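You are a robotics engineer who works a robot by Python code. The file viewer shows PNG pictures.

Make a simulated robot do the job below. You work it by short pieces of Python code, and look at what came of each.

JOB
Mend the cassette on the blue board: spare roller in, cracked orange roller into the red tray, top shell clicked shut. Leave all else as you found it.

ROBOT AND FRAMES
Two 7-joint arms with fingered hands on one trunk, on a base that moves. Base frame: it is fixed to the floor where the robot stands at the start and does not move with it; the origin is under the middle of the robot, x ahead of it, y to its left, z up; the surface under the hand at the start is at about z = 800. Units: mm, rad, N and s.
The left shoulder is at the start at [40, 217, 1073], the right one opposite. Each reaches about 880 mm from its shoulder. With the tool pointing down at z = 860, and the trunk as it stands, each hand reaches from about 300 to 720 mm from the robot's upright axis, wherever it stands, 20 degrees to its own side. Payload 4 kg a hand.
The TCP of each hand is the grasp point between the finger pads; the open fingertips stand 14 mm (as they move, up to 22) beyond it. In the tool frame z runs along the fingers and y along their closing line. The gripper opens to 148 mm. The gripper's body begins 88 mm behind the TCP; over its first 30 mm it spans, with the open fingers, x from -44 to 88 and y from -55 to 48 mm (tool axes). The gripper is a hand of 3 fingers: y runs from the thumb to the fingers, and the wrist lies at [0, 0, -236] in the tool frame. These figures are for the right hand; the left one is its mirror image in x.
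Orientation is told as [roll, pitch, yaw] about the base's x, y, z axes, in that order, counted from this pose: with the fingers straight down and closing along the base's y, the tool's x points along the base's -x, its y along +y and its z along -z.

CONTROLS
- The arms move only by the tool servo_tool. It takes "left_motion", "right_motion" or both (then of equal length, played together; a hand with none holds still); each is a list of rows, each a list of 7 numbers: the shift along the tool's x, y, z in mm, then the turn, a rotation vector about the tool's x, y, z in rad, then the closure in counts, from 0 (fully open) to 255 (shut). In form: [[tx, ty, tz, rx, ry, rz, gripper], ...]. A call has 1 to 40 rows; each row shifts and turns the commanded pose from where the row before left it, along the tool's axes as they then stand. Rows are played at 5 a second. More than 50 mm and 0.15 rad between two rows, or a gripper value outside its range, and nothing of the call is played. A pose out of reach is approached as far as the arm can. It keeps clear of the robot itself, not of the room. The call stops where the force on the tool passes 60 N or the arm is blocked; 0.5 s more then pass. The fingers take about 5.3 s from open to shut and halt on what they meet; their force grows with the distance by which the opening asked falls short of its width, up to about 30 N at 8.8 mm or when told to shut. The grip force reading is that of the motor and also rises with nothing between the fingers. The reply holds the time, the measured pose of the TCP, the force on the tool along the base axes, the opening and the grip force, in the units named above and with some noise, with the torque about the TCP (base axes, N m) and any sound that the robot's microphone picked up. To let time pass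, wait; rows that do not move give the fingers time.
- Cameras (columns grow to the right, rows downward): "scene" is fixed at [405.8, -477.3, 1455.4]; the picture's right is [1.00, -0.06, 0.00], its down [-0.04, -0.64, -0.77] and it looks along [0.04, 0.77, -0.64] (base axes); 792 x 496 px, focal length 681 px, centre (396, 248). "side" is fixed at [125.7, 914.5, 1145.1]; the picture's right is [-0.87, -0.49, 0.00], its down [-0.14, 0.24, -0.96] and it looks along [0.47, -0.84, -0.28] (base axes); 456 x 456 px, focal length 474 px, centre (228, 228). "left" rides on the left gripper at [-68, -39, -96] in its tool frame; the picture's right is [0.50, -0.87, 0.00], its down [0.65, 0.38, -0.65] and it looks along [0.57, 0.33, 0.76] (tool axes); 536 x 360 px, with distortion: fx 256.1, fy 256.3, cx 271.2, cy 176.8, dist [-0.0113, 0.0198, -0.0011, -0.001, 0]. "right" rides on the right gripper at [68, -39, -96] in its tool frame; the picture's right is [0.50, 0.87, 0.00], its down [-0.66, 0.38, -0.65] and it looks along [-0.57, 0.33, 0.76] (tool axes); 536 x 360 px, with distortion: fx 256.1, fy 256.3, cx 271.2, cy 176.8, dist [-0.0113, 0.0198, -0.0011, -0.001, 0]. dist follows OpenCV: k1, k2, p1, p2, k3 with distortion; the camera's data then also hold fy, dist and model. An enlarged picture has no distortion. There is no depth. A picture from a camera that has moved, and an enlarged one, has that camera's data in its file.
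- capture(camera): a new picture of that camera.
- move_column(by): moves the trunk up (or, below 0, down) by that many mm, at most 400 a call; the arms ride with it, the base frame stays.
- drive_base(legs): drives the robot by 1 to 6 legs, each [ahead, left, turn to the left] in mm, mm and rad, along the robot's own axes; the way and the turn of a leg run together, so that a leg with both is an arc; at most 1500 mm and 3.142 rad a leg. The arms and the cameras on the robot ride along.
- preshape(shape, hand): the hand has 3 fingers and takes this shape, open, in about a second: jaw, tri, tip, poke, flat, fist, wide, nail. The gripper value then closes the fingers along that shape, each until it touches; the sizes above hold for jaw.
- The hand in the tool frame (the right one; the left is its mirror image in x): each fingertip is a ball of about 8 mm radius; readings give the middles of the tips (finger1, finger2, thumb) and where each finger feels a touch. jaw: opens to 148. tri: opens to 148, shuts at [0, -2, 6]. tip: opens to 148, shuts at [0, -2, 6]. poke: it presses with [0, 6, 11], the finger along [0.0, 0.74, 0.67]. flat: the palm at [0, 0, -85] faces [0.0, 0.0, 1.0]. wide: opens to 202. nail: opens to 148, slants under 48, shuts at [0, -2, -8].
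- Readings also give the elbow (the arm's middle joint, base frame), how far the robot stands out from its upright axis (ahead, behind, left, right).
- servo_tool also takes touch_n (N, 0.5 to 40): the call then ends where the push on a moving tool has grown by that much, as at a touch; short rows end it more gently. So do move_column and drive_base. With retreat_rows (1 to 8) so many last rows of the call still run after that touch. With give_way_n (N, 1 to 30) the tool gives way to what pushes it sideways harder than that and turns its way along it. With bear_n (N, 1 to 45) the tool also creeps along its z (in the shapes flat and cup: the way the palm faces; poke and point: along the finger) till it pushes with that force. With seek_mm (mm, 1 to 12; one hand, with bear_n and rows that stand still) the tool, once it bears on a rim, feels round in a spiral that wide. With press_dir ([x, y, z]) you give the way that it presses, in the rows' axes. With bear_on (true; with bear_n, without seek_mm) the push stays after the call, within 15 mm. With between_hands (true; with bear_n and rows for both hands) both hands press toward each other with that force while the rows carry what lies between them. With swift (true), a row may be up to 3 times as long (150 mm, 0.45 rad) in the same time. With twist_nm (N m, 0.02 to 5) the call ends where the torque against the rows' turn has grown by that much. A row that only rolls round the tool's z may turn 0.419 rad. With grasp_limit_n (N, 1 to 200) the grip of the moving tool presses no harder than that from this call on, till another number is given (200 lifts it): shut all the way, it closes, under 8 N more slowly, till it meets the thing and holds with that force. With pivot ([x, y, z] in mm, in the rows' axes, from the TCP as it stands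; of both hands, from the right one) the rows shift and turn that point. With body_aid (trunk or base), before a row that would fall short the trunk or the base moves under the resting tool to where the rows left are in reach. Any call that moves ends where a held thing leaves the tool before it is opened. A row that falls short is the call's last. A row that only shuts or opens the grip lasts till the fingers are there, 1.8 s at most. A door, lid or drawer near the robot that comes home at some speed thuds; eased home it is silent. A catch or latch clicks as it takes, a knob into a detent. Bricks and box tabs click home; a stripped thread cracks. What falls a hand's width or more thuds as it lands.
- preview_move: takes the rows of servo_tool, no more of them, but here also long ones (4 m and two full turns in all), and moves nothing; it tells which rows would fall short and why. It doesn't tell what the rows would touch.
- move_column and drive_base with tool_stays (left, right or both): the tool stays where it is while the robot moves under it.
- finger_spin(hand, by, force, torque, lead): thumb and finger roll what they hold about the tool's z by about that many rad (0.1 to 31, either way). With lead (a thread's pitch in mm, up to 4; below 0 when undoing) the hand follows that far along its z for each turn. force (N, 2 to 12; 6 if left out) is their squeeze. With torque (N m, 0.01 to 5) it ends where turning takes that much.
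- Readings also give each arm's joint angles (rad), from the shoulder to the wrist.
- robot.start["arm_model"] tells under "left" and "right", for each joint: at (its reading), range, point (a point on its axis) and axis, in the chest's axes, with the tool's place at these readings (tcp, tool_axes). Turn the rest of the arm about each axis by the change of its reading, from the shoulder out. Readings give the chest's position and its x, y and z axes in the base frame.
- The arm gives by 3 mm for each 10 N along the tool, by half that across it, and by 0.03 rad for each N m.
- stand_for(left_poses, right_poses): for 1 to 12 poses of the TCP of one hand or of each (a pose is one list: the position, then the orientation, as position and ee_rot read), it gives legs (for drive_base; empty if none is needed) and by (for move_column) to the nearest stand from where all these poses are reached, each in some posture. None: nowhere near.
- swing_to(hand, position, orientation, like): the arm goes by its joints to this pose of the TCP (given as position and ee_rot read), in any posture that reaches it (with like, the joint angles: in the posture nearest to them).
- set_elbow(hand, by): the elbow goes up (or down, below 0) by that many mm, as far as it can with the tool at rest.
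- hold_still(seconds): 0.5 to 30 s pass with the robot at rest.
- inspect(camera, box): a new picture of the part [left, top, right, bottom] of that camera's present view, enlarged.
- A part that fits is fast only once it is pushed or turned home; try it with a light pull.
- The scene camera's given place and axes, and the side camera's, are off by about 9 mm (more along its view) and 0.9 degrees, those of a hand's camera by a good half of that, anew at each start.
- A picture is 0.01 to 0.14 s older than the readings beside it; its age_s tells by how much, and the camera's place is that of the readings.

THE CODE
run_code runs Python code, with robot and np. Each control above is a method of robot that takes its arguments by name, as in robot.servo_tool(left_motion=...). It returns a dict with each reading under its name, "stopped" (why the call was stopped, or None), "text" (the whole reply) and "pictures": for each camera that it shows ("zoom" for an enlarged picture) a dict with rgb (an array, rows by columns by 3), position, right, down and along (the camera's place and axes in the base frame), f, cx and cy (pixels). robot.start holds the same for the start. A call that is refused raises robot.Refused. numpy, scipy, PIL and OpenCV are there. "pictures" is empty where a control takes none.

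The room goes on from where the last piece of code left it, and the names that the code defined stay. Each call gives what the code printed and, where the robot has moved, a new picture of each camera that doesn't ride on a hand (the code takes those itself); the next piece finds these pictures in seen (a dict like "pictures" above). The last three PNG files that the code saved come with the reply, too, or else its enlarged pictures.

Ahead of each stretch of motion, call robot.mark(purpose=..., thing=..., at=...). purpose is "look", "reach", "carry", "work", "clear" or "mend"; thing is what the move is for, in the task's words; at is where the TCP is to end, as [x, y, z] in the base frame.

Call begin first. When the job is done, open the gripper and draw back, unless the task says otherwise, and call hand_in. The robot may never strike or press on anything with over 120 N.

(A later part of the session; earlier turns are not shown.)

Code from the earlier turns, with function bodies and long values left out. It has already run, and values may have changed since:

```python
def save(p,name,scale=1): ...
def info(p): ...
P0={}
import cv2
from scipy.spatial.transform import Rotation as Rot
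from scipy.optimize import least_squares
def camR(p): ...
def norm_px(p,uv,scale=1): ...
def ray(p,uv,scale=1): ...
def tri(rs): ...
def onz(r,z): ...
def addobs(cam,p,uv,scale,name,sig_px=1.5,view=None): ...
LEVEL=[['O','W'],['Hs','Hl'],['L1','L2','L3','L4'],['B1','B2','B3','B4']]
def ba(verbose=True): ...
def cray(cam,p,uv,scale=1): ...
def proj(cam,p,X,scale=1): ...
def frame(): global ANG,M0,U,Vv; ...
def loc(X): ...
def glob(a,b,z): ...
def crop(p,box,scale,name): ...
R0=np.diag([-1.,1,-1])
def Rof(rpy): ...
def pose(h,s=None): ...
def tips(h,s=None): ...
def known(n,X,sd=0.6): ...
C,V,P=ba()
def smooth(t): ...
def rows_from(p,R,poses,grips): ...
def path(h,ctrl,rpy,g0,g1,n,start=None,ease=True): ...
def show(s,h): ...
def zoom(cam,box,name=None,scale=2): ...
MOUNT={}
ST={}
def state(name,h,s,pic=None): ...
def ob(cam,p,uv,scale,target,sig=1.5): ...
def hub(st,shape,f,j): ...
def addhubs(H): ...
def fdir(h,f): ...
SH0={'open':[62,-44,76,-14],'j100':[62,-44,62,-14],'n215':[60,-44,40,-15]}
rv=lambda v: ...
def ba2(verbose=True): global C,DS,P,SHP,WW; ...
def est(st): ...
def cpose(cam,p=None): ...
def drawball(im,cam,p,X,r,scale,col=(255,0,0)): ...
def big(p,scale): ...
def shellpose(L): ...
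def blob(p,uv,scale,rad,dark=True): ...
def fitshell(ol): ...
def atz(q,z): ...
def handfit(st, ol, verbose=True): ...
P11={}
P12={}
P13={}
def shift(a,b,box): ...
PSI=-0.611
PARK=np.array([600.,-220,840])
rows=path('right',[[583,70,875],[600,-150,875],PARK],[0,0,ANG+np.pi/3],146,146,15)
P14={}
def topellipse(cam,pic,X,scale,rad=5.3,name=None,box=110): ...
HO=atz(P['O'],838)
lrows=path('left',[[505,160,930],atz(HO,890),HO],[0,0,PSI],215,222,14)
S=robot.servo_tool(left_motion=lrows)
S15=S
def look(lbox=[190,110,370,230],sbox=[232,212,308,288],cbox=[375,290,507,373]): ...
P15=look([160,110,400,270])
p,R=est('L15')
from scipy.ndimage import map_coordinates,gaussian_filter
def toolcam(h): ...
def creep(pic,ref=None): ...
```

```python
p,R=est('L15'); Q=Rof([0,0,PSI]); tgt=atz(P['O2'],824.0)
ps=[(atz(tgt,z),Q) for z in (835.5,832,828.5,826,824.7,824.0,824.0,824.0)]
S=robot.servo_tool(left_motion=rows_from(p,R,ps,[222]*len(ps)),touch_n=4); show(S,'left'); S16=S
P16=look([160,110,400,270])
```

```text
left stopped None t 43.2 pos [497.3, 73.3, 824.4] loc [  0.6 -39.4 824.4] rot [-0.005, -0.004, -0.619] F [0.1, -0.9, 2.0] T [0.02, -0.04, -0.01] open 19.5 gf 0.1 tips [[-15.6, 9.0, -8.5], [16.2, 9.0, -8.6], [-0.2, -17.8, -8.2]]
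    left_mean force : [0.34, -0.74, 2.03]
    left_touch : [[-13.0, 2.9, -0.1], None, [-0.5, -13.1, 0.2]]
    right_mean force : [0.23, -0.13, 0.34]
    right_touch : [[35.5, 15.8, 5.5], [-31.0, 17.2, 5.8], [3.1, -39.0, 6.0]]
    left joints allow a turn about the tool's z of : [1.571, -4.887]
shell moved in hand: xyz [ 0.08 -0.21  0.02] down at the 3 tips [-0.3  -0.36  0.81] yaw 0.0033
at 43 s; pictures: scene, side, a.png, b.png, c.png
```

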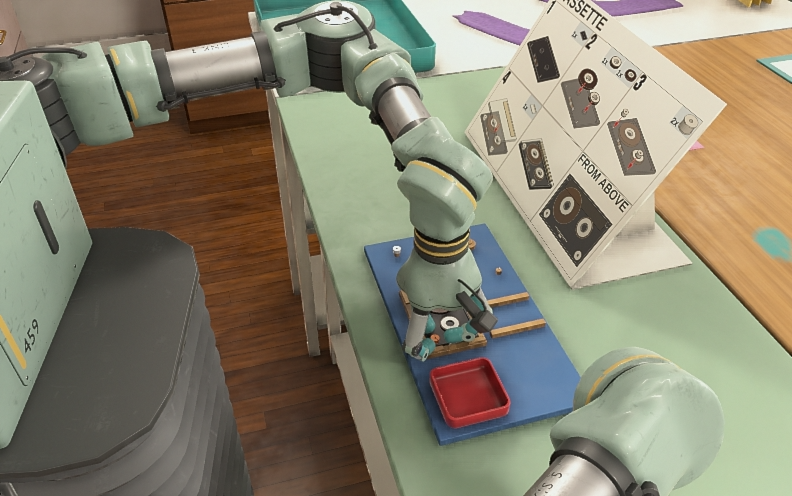

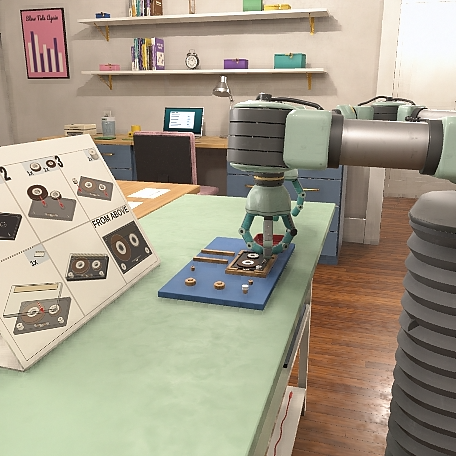

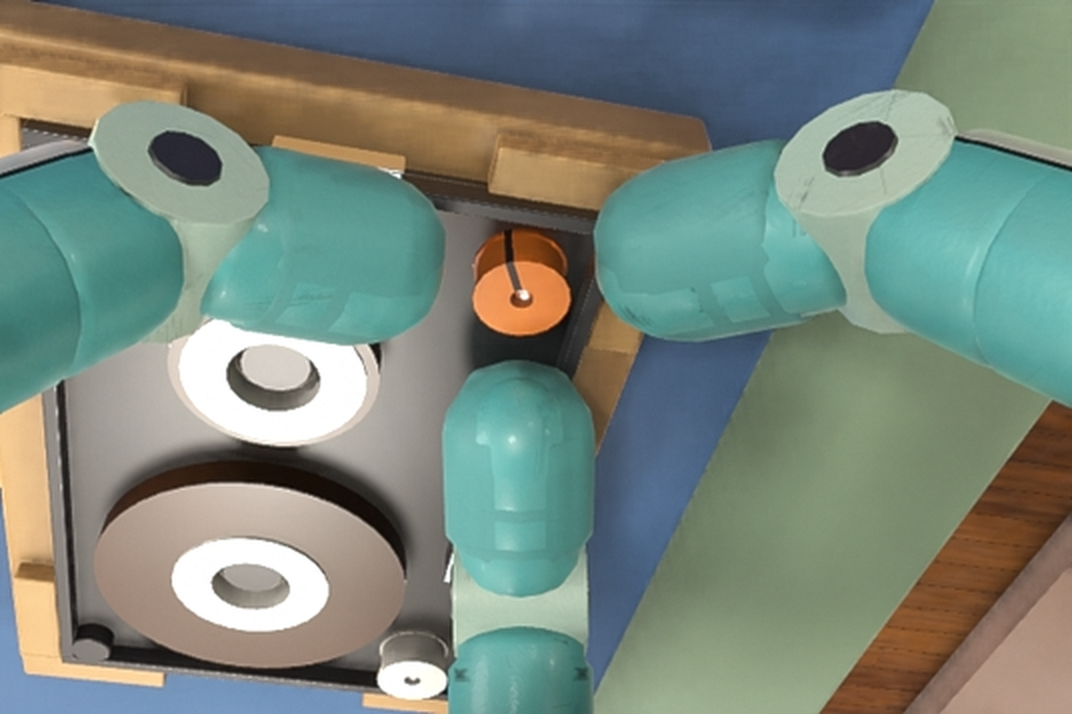

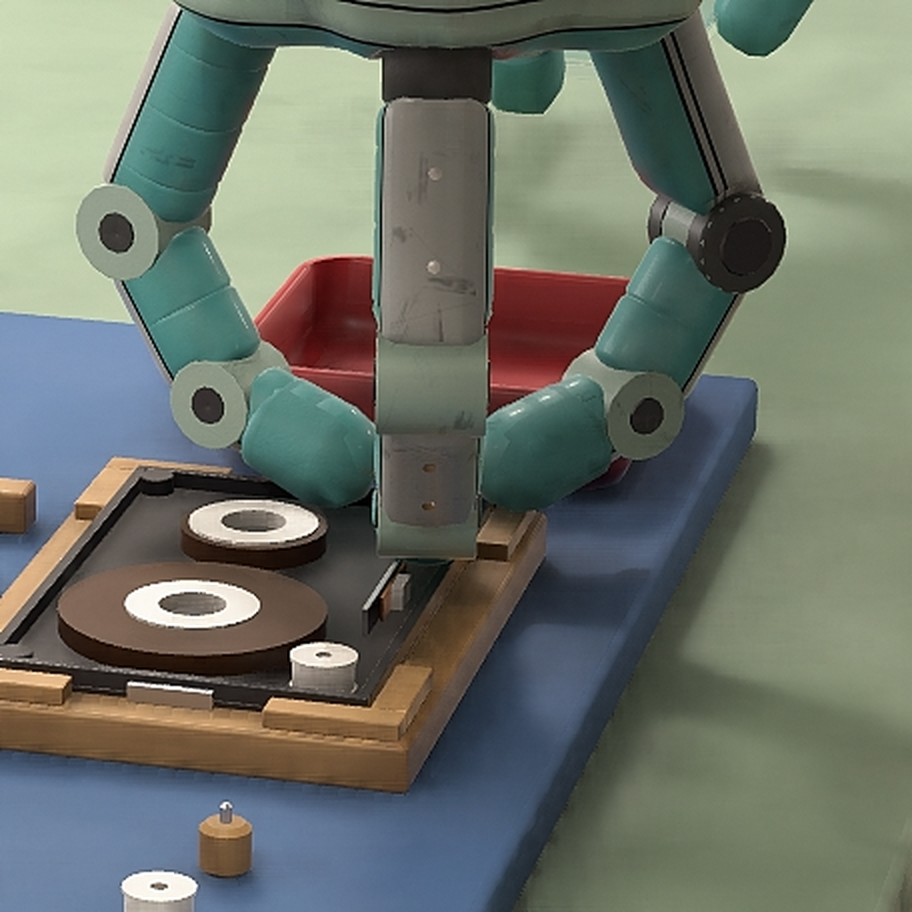

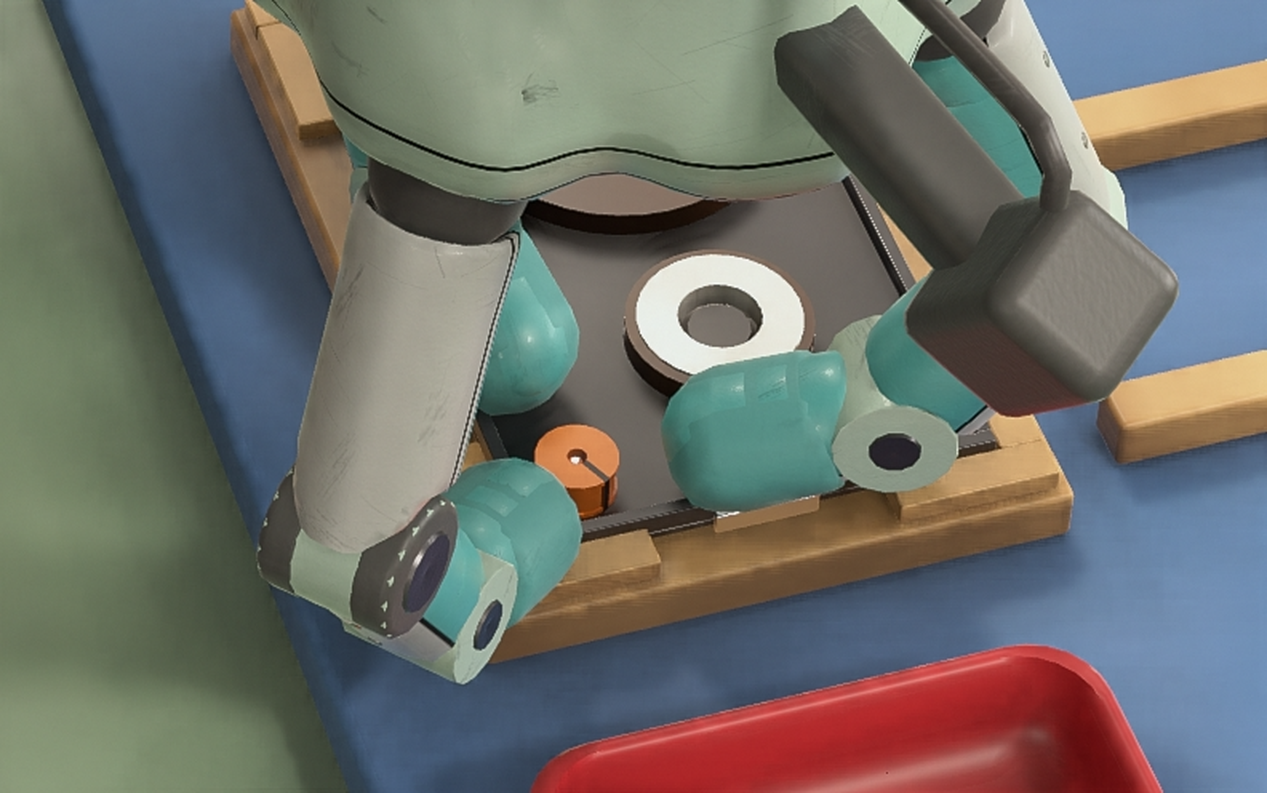

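```python
state('L16','left',S16,P16['lz'])
p,R=handfit('L16',[('L16',P16['lz'],(521.5,298),2,'O2'),('L16',P16['lz'],(412,680),2,'W'),('L16',P16['lz'],(250.5,584),2,'Hl'),('side',P16['sidez'],(208,404),2,('n222',0,'d')),('side',P16['sidez'],(646,414),2,('n222',2,'d')),('scene',P16['scenez'],(895,451),1.6,('n222',0,'d')),('scene',P16['scenez'],(488,625),1.6,('n222',2,'d'))])
print('roller in tool',R.T@(P['O2']-p))
S=robot.servo_tool(left_motion=[[0,0,0,0,0,0,255]]*4,grasp_limit_n=4); show(S,'left'); S17=S
P17=look([160,110,400,270])
```

```text
L16 [  0.53 -40.   824.48] [-0.0041 -0.0032 -0.618 ] res [-0.2 -0.1  0.2  0.1 -0.3  1.1 -0.1  0.   0.2 -0.  -0.2  0.1  0.4 -1.1
 -0.3 -0.7  0.3  1.1 -0.3  0.2]
roller in tool [ 0.44465138 -0.08361215 -2.85836129]
left stopped None t 44.9 pos [497.2, 73.6, 824.5] loc [  0.6 -39.1 824.5] rot [-0.005, -0.002, -0.619] F [0.1, 0.6, 3.1] T [-0.01, 0.01, 0.0] open 4.7 gf 4.1 tips [[-8.1, 5.0, -8.3], [8.9, 4.4, -8.4], [0.6, -10.9, -8.0]]
    left_mean force : [-0.11, -0.13, 2.08]
    left_touch : [[-4.0, 2.1, -0.8], [5.0, 1.6, -1.4], [0.8, -6.5, -2.6]]
    right_mean force : [0.07, -0.24, -0.02]
    right_touch : [[35.2, 15.8, 5.8], [-31.0, 17.3, 5.4], [3.5, -38.4, 6.0]]
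    left joints allow a turn about the tool's z of : [1.571, -4.887]
shell moved in hand: xyz [ 0.07 -0.21  0.03] down at the 3 tips [-0.3  -0.35  0.84] yaw 0.0031
at 45 s; pictures: scene, side, a.png, b.png, c.png
```

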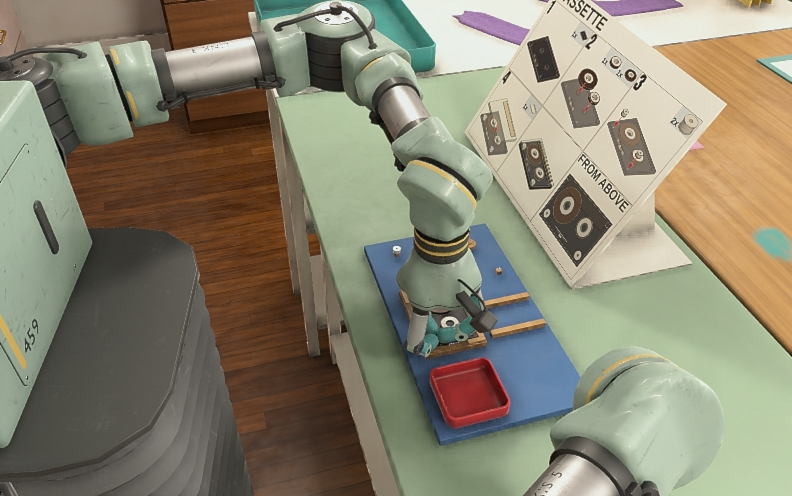

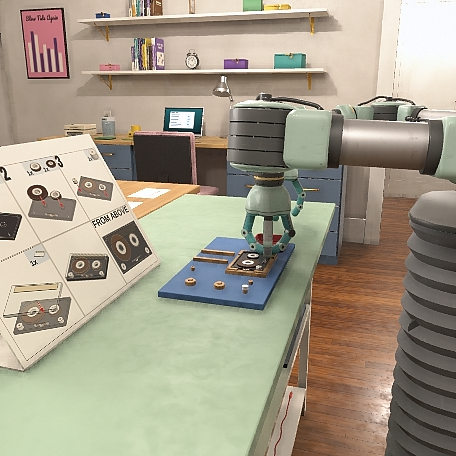

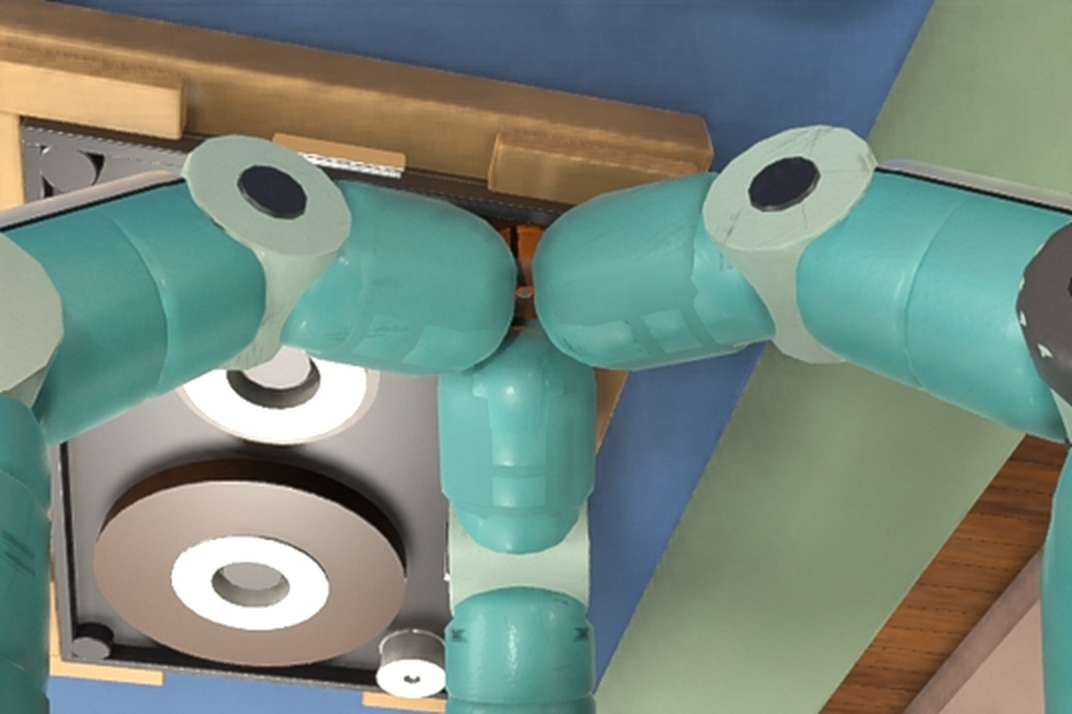

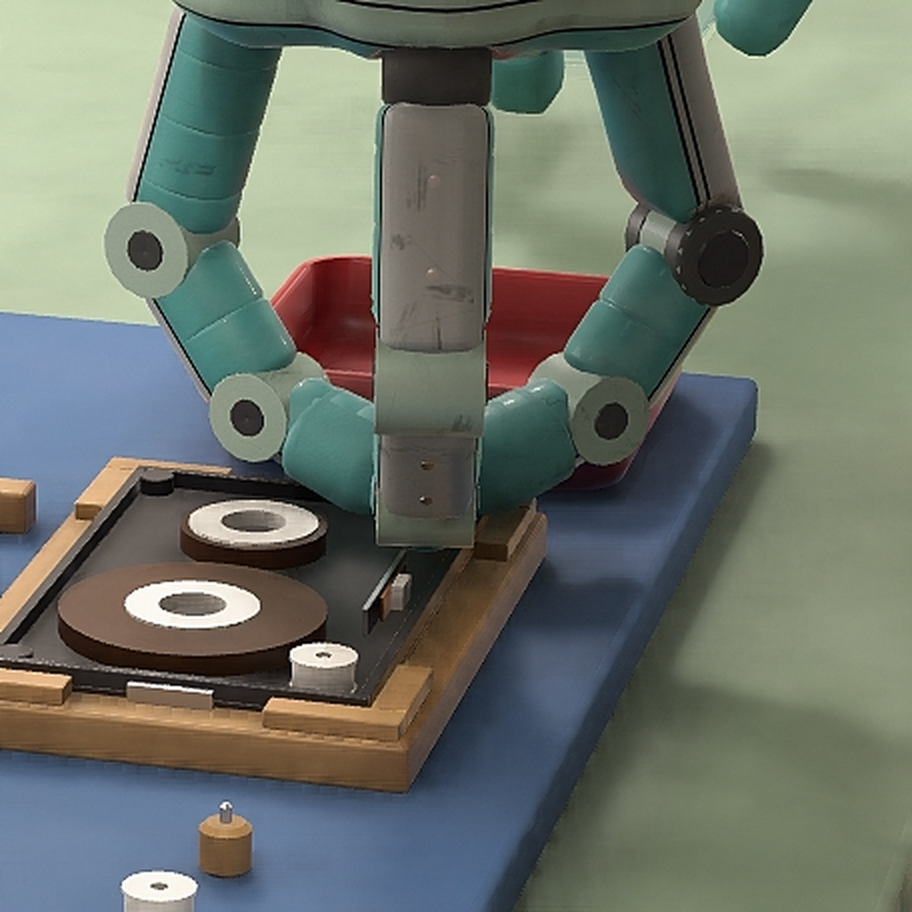

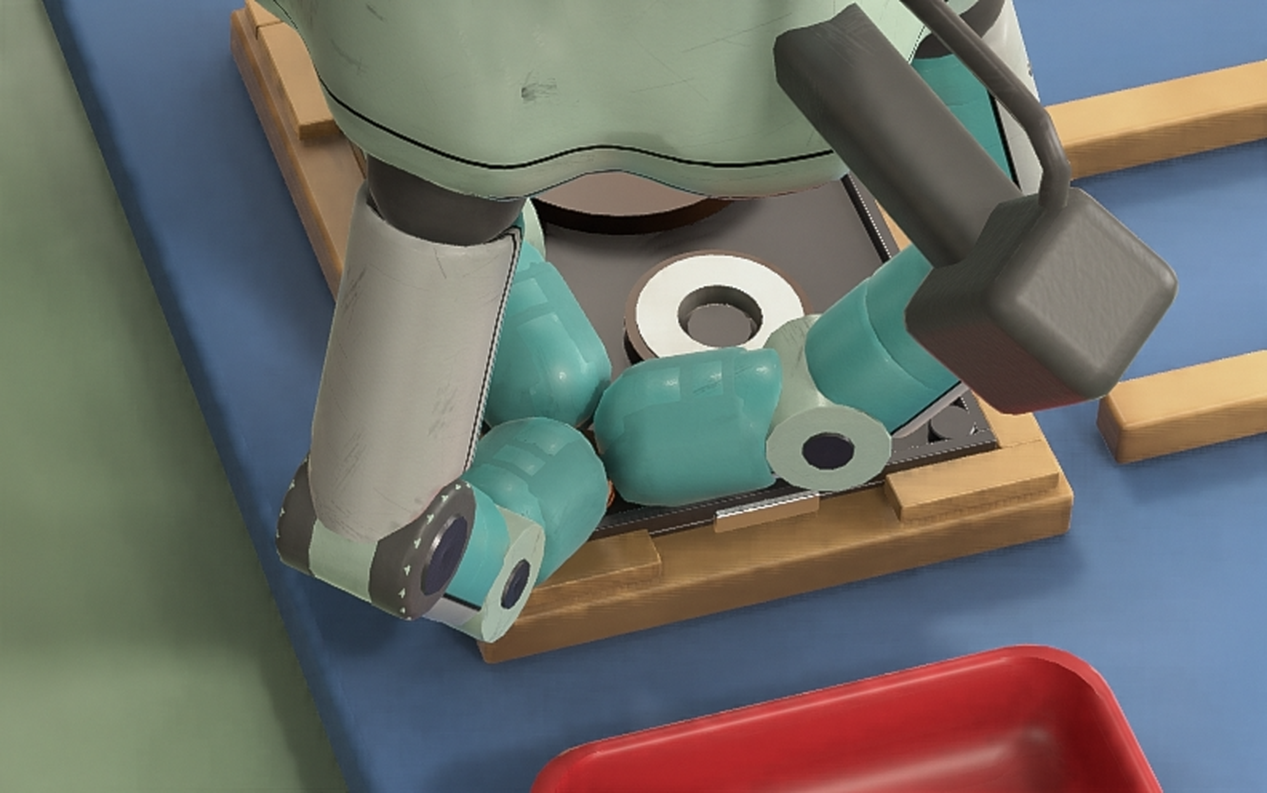

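```python
TR=glob(12,-124,826)
robot.mark(purpose='carry',thing='cracked orange roller',at=TR.tolist())
S=robot.servo_tool(left_motion=[[0,0,-dz,0,0,0,255] for dz in (1.5,3,4,4,2,0)]); show(S,'left'); S18=S
P18=look([220,110,340,190])
```

```text
left stopped None t 46.3 pos [496.7, 72.8, 837.8] loc [ -0.1 -39.7 837.8] rot [-0.005, -0.002, -0.619] F [-1.1, 0.3, -0.4] T [0.02, -0.04, 0.0] open 4.5 gf 3.6 tips [[-8.1, 5.0, -8.3], [8.9, 4.4, -8.4], [0.6, -10.9, -8.0]]
    left_touch : [[-4.7, 1.9, -1.3], [5.7, 1.0, -0.5], [1.1, -6.6, -1.3]]
    right_touch : [[36.3, 15.9, 5.8], [-31.3, 17.3, 5.2], [2.4, -38.8, 5.5]]
    left joints allow a turn about the tool's z of : [1.571, -4.887]
shell moved in hand: xyz [ 0.08 -0.21  0.01] down at the 3 tips [-0.3  -0.36  0.79] yaw 0.0033
at 46 s; pictures: scene, side, a.png, b.png, c.png
```

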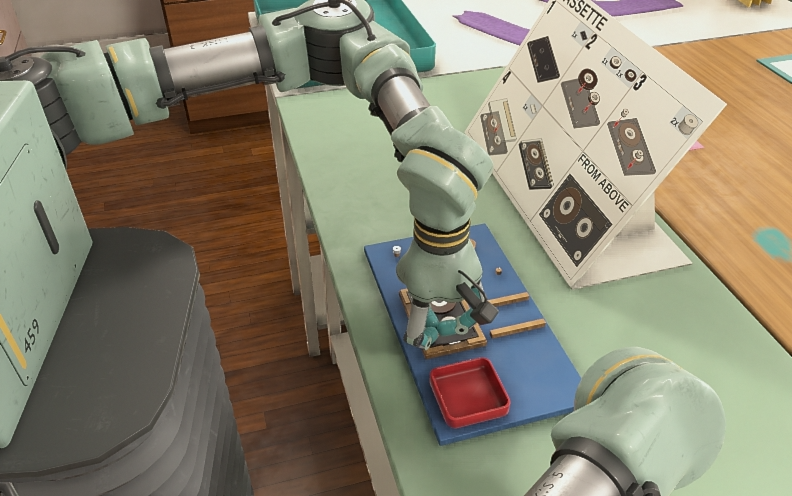

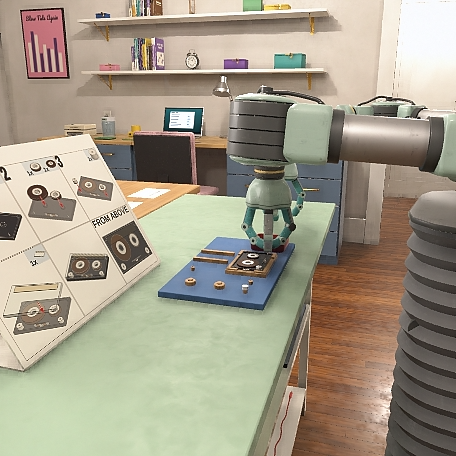

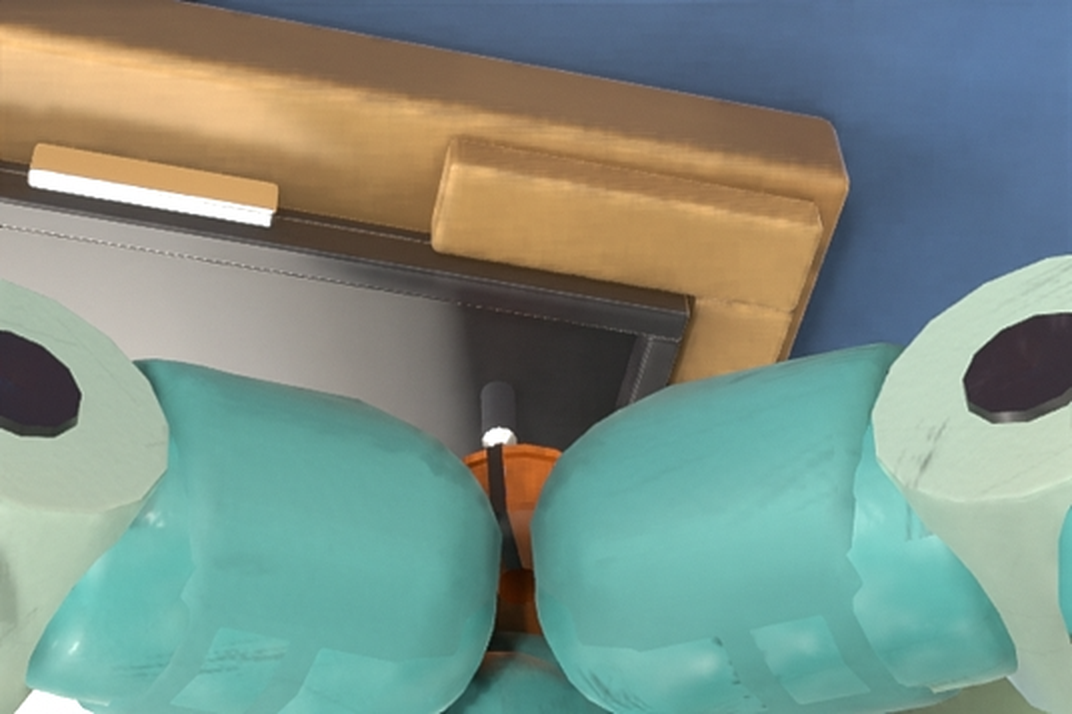

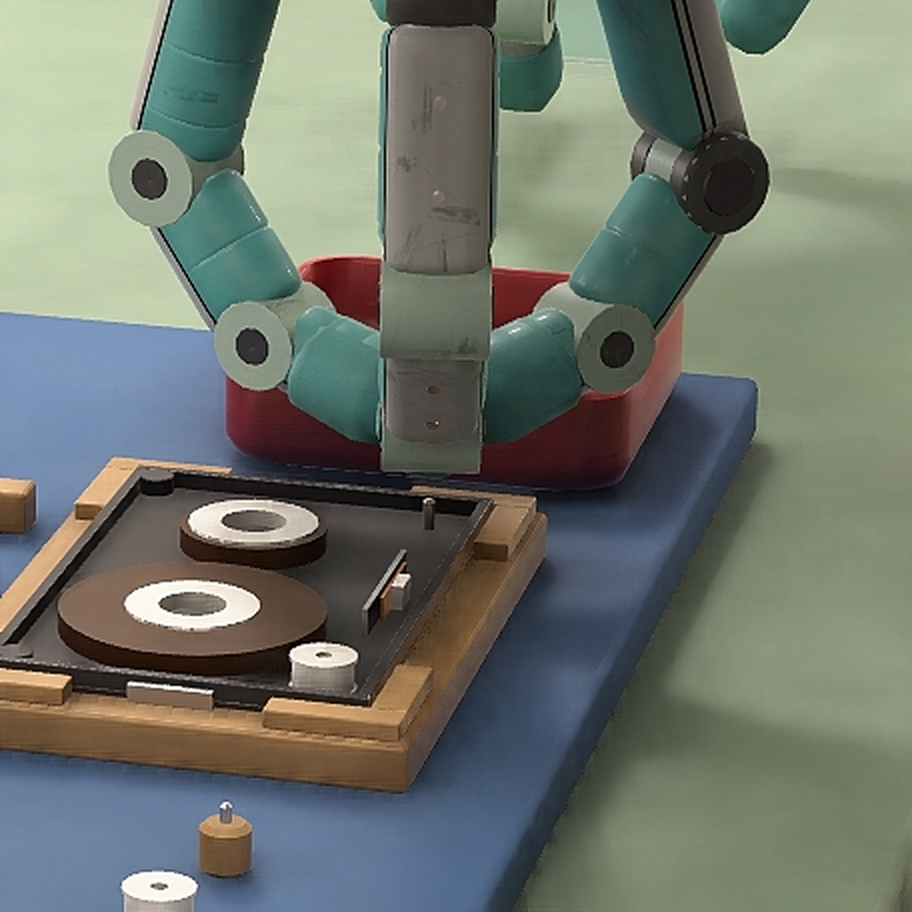

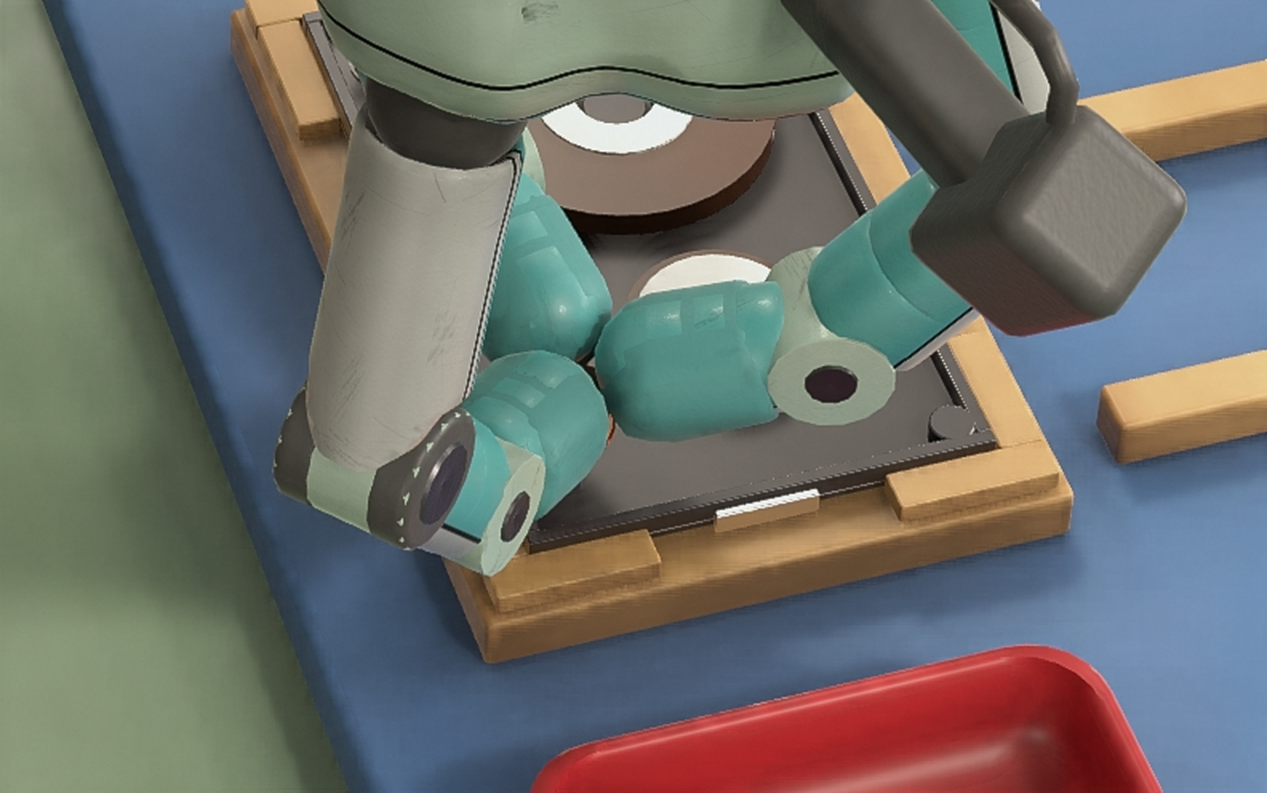

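```python
P['PinC']=atz(P['O2'],826.5)
for z in (828,830,832):
    print(z,[loc(onz(cray('scene',P0['scenez2'],uv,1.6),z)) for uv in [(430,394),(540,648),(331,545),(635,478)]],[loc(onz(cray('side',P14['sidez'],uv,2),z)) for uv in [(660,350),(720,228)]])
TR=glob(12.3,-121,828)
p,R=pose('left')
rows=path('left',[atz(p+0.2*(TR-p),852),atz(TR,856),atz(TR,845),TR],None,255,255,9)
S=robot.servo_tool(left_motion=rows); show(S,'left'); S19=S
P19=look([160,80,400,240],[232,205,308,281],[390,320,555,430])
```

```text
828 [array([ 13.3, -83.6, 828. ]), array([  11.8, -160.5,  828. ]), array([ -24.9, -119.8,  828. ]), array([  51.8, -121.6,  828. ])] [array([ 13.6, -97.6, 828. ]), array([  18.3, -176.1,  828. ])]
830 [array([ 12.7, -85.1, 830. ]), array([  11.1, -161.8,  830. ]), array([ -25.4, -121.2,  830. ]), array([  50.9, -123. ,  830. ])] [array([ 12.4, -91.6, 830. ]), array([  17.1, -169.6,  830. ])]
832 [array([ 12. , -86.6, 832. ]), array([  10.4, -163. ,  832. ]), array([ -26. , -122.6,  832. ]), array([  50.1, -124.4,  832. ])] [array([ 11.2, -85.5, 832. ]), array([  15.8, -163.1,  832. ])]
left stopped None t 48.6 pos [527.2, -3.2, 827.5] loc [  13.2 -120.5  827.5] rot [0.0, -0.005, -0.617] F [1.1, 1.2, -0.4] T [0.01, 0.01, -0.01] open 3.9 gf 3.9 tips [[-9.0, 3.5, -6.7], [7.6, 4.0, -7.8], [0.6, -10.9, -8.0]]
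    left_touch : [[-4.9, 1.1, -1.6], [4.4, 1.6, -0.3], [-0.4, -6.4, -1.1]]
    right_touch : [[34.3, 16.4, 6.3], [-30.2, 16.4, 5.6], [1.8, -38.7, 5.7]]
    left joints allow a turn about the tool's z of : [1.571, -4.887]
shell moved in hand: xyz [ 0.08 -0.22  0.01] down at the 3 tips [-0.32 -0.36  0.8 ] yaw 0.0035
at 49 s; pictures: scene, side, a.png, b.png, c.png
```

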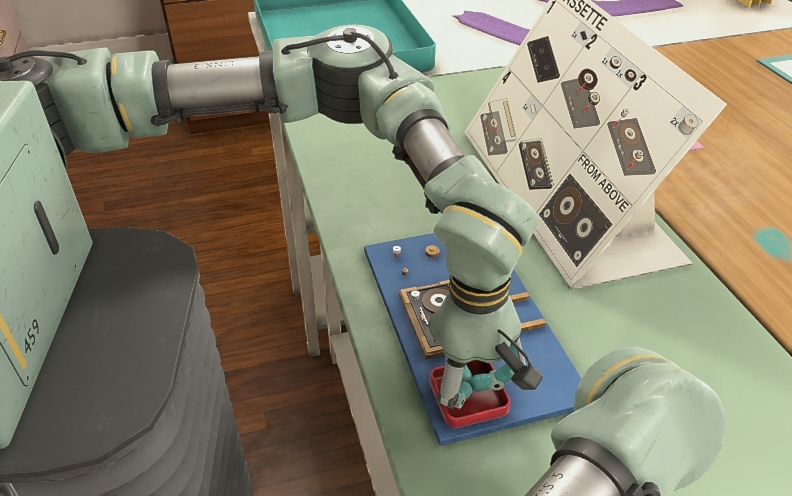

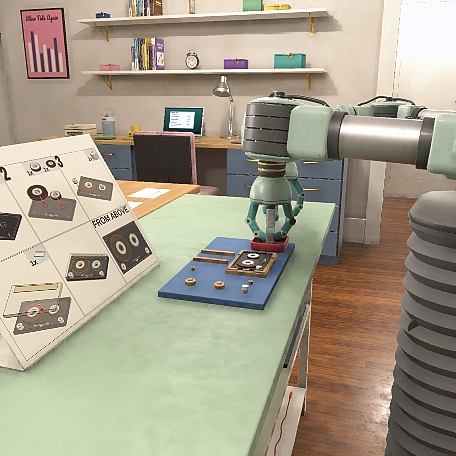

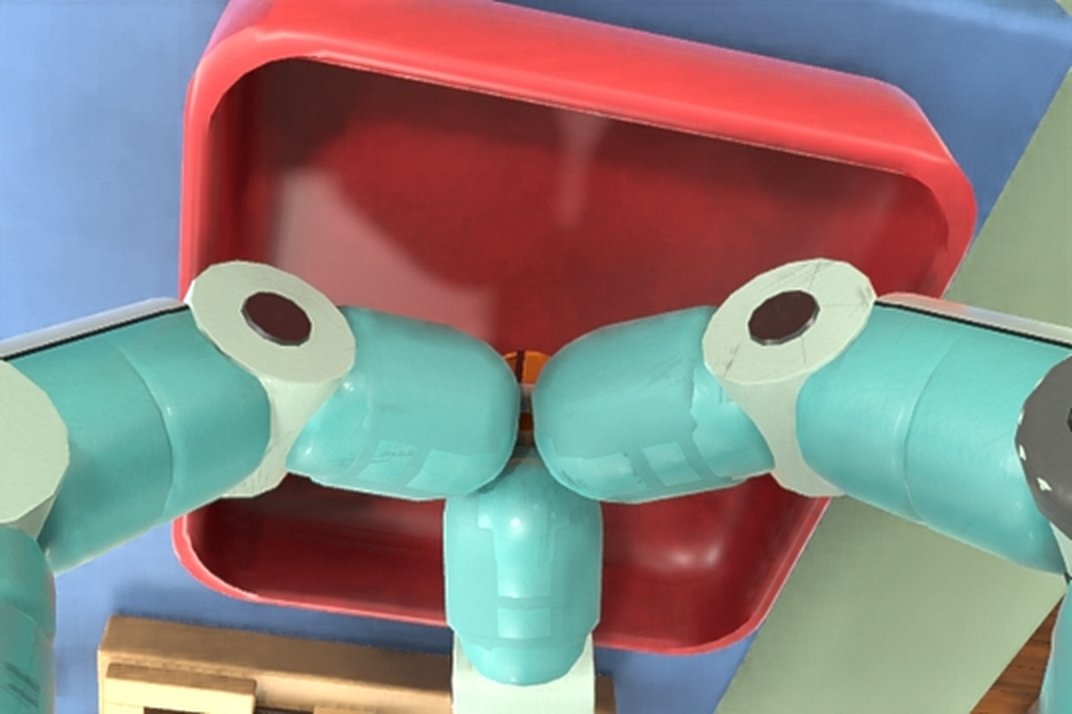

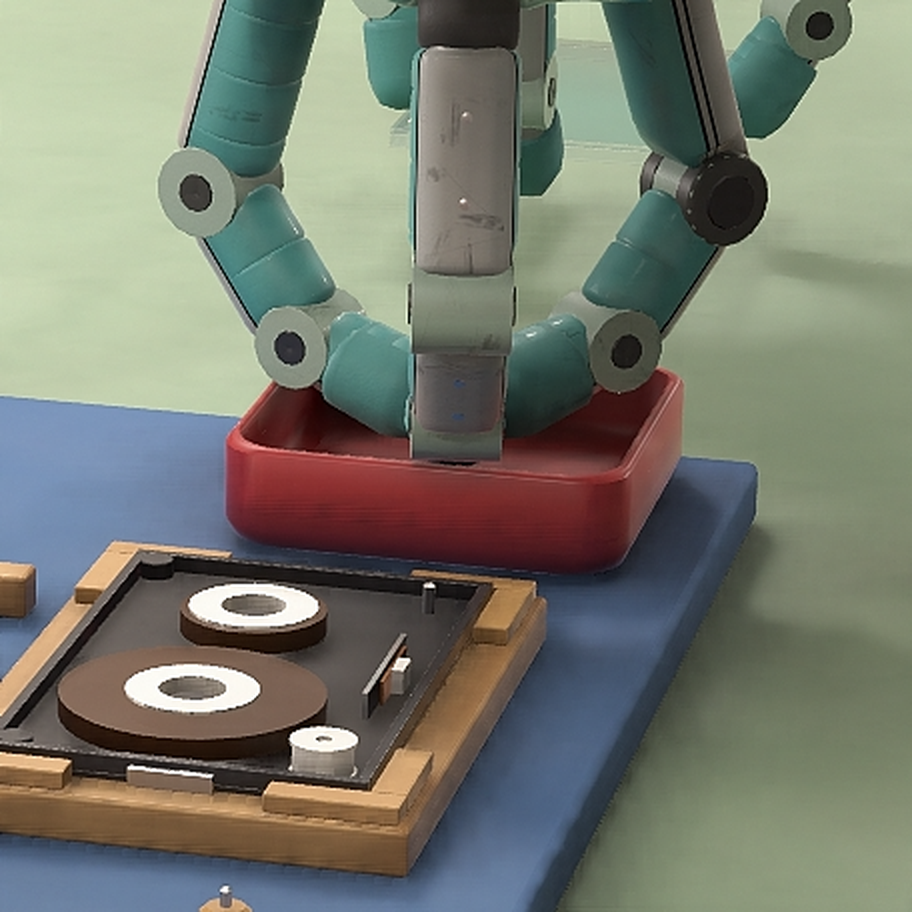

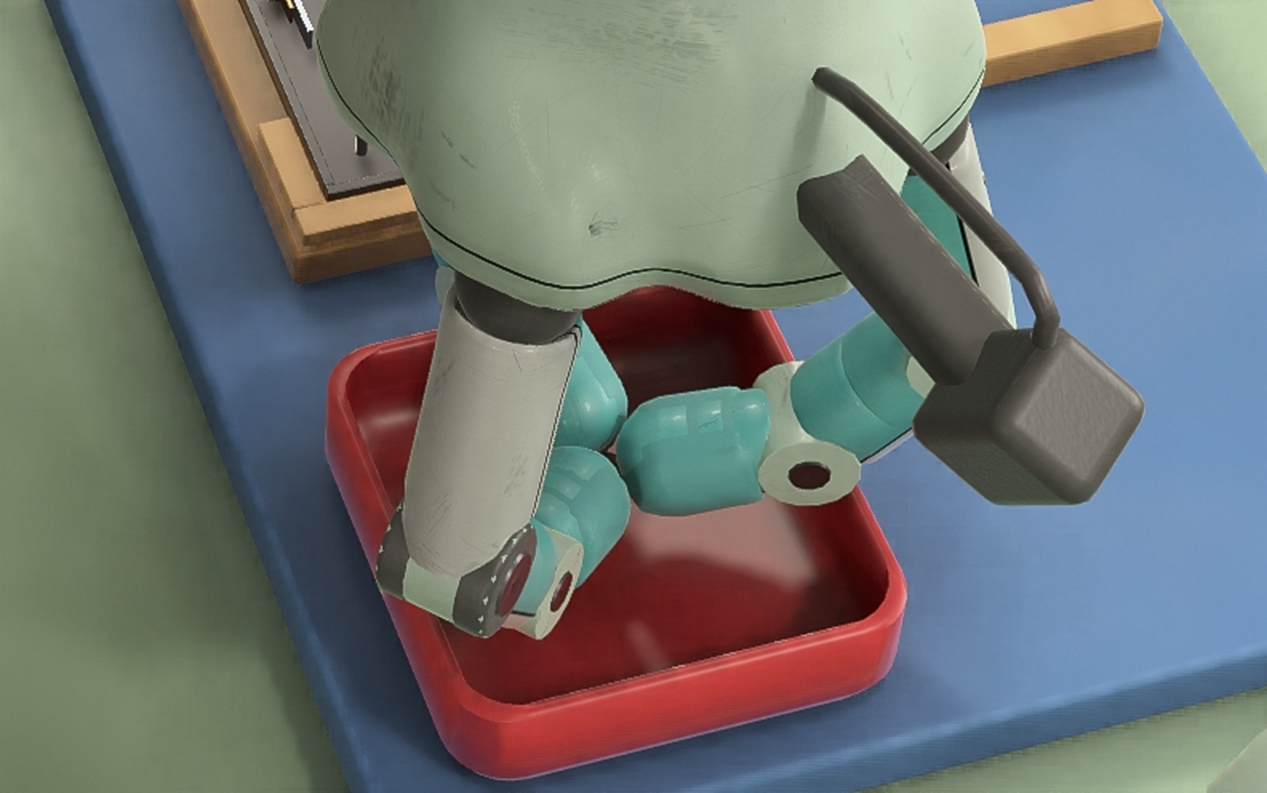

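```python
PSI2=0.36
p,R=pose('left')
robot.mark(purpose='clear',thing='cracked orange roller',at=atz(p,838).tolist())
S=robot.servo_tool(left_motion=[[0,0,0,0,0,0,240],[0,0,-0.5,0,0,0,236],[0,0,-3.5,0,0,0,232],[0,0,-6,0,0,0,228]]); show(S,'left')
z=zoom('left',[160,80,400,240],'d.png')
HS=atz(P['S'],835)
rows=path('left',[atz(pose('left')[0],880),atz(HS,885),HS],[0,0,PSI2],228,222,13)
pv=robot.preview_move(left_motion=rows+[[0,0,13,0,0,0,222]])['text']; print(pv)
if pv.startswith('every row') and 'left_touch' not in S:
    robot.mark(purpose='reach',thing='spare roller',at=atz(P['S'],823).tolist())
    S=robot.servo_tool(left_motion=rows); show(S,'left'); S20=S
    P20=look([160,90,400,250],[208,240,284,316],[335,205,467,288])
    P20['pin_scene']=zoom('scene',[385,310,517,393]); P20['tray']=zoom('scene',[390,320,555,430])
```

```text
left stopped None t 50.3 pos [526.5, -3.8, 837.4] loc [  12.3 -121.   837.4] rot [-0.002, -0.004, -0.616] F [0.0, 0.2, -0.4] T [-0.04, 0.04, -0.02] open 14.8 gf 0.1 tips [[-14.2, 8.5, -8.1], [14.6, 7.5, -8.4], [0.0, -14.9, -7.9]]
    right_touch : [[34.8, 15.6, 5.7], [-31.4, 17.0, 5.8], [3.2, -38.3, 6.3]]
    left joints allow a turn about the tool's z of : [1.571, -4.887]
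every row is in reach
left fingertips at the last pose, as now bent (base frame): [[472.0, 256.0, 830.0], [446.0, 246.0, 830.0], [467.0, 229.0, 830.0]]
left stopped None t 53.7 pos [461.1, 244.2, 836.5] loc [  2.4 135.3 836.5] rot [-0.003, 0.002, 0.36] F [0.3, 0.0, 0.4] T [0.02, 0.0, -0.01] open 18.5 gf 0.1 tips [[-14.8, 8.8, -8.2], [15.7, 9.1, -8.2], [0.1, -17.1, -8.3]]
    right_touch : [[34.2, 16.0, 6.4], [-31.3, 17.2, 6.6], [2.3, -39.0, 6.3]]
    left joints allow a turn about the tool's z of : [2.443, -4.189]
shell moved in hand: xyz [ 0.08 -0.2   0.1 ] down at the 3 tips [-0.11 -0.27  0.76] yaw 0.0038
at 54 s; pictures: scene, side, a.png, b.png, c.png
```

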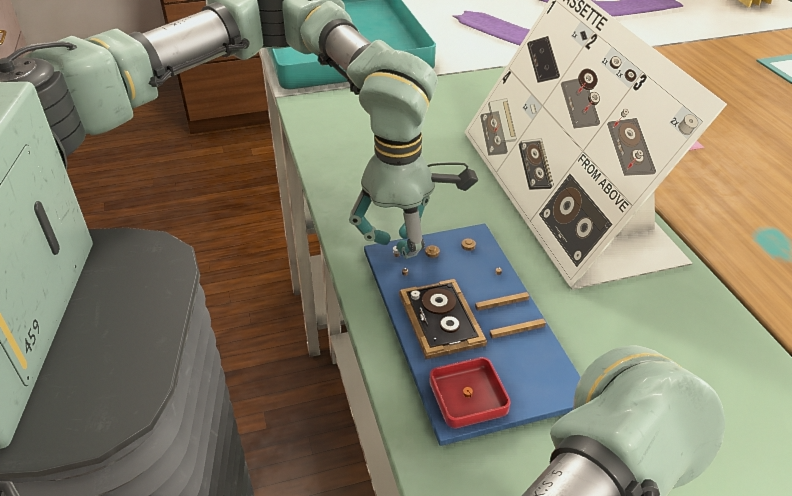

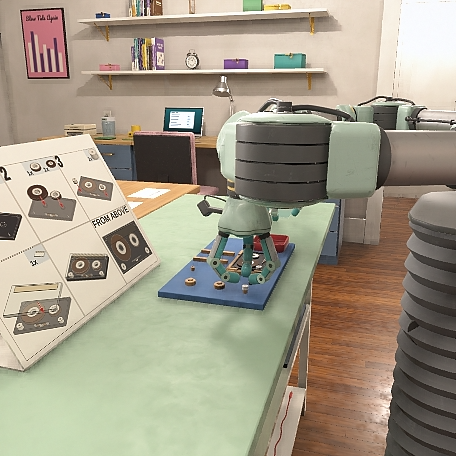

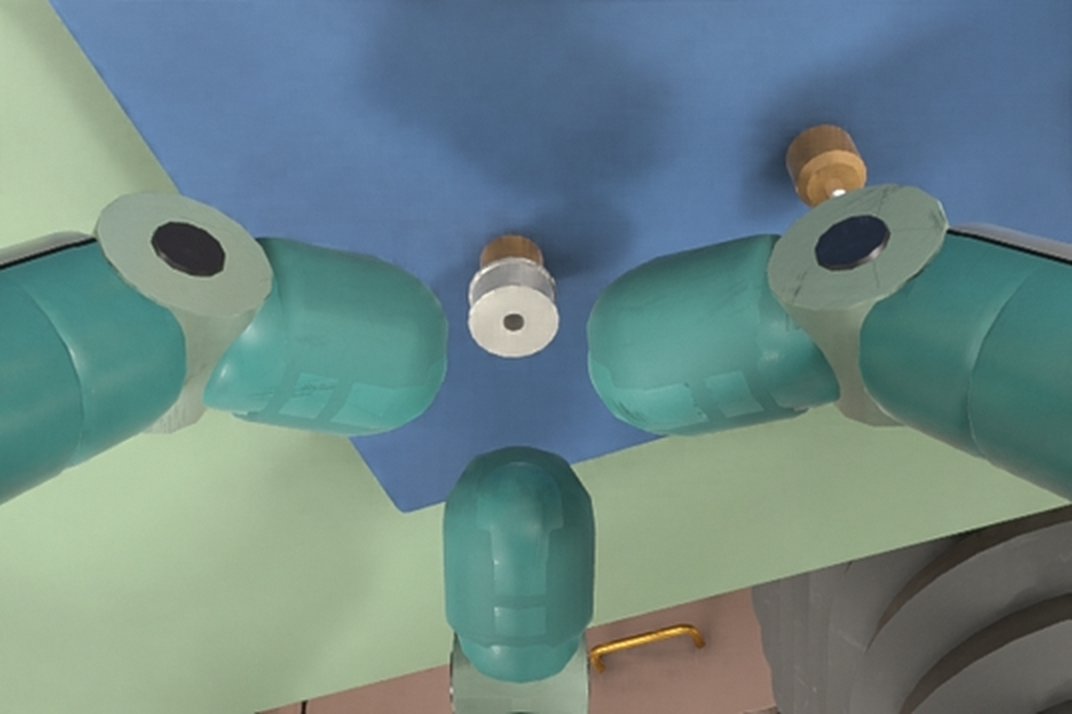

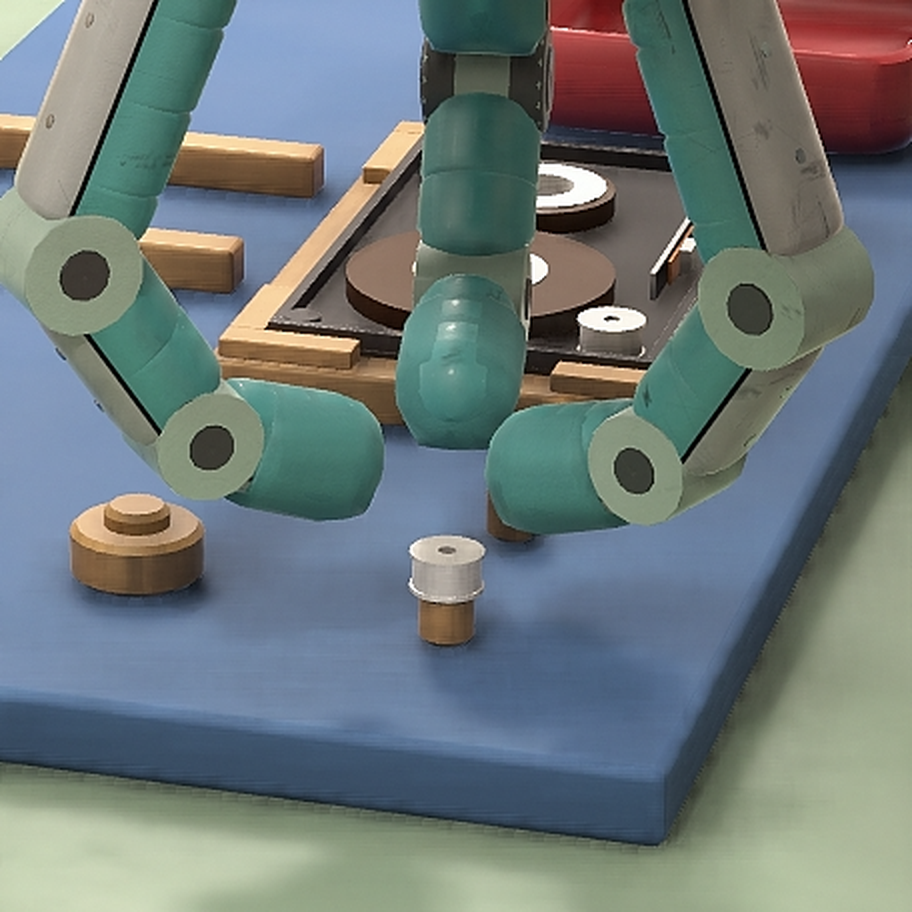

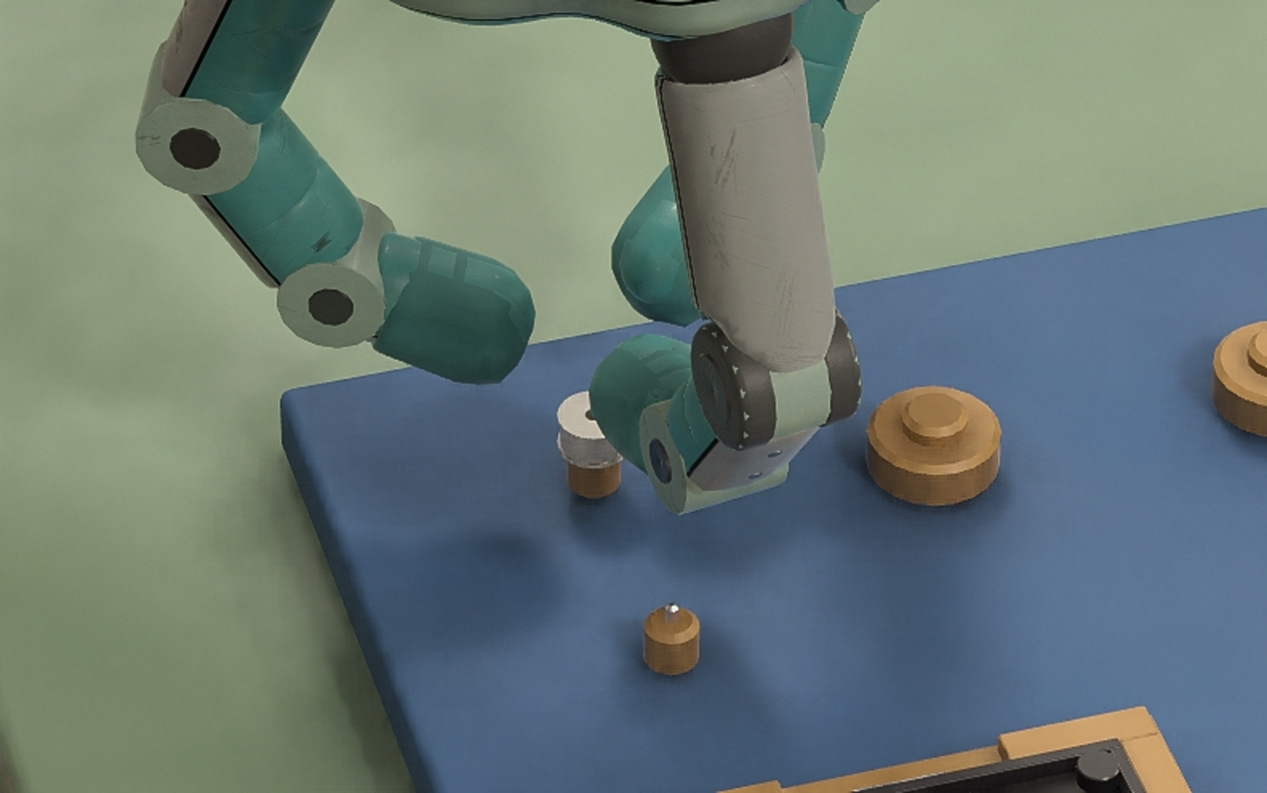

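```python
state('L20','left',S20,P20['lz'])
ob('L20',P20['lz'],(513.5,322),2,'S'); ob('L20',P20['lz'],(840,196),2,'Pin',4); ob('side',P20['sidez'],(447,550.5),2,'S')
SH0['n222b']=[57,-43,38.5,-14.5]
addhubs([('side',P20['sidez'],2,'L20','n222b',[(0,'m',(84,275)),(0,'d',(212,447)),(1,'m',(749,308)),(1,'d',(634,471))]),
('L20',P20['lz'],2,'L20','n222b',[(0,'d',(188,248)),(2,'d',(852,242))]),
('scene',P20['scenez'],1.6,'L20','n222b',[(1,'d',(331,307)),(1,'m',(195,148)),(2,'d',(660,461))])])
for k in ['R10','R12','L16']: ST.pop(k,None)
ba2(False); p,R=est('L20'); print(loc(p),Rot.from_matrix(R@R0).as_euler('xyz'),'spare',loc(P['S']),'in tool',R.T@(P['S']-p),SHP['n222b'],SHP['n222'])
Q=Rof([0,0,PSI2]); tgt=atz(P['S'],P['S'][2]-3.0)
ps=[(atz(tgt,tgt[2]+dz),Q) for dz in (10.5,6.5,3,1,0,0)]
S=robot.servo_tool(left_motion=rows_from(p,R,ps,[222,222,222,228,228,228]),touch_n=4); show(S,'left'); S21=S
P21=look([160,90,400,250],[208,240,284,316],[335,205,467,288])
```

```text
[  3.6 134.2 835.9] [-0.00449932  0.00198914  0.35945536] spare [  2.7 134.7 826. ] in tool [0.80653832 0.65979789 9.88207122] [ 57.43573595 -43.20220232  38.50782063 -14.69527702] [ 57.43902961 -42.67896742  39.02524024 -14.51807798]
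left stopped None t 55.1 pos [460.8, 243.6, 822.0] loc [  2.  134.7 822. ] rot [0.005, 0.0, 0.36] F [0.4, -0.2, 1.0] T [0.03, -0.02, 0.0] open 15.1 gf 0.0 tips [[-13.2, 6.9, -9.1], [13.8, 6.7, -8.5], [0.0, -15.1, -8.7]]
    right_touch : [[35.4, 15.9, 6.2], [-30.9, 16.9, 6.5], [3.9, -39.7, 6.2]]
    left joints allow a turn about the tool's z of : [2.443, -4.189]
shell moved in hand: xyz [ 0.07 -0.2   0.1 ] down at the 3 tips [-0.11 -0.27  0.76] yaw 0.0038
at 55 s; pictures: scene, side, a.png, b.png, c.png
```

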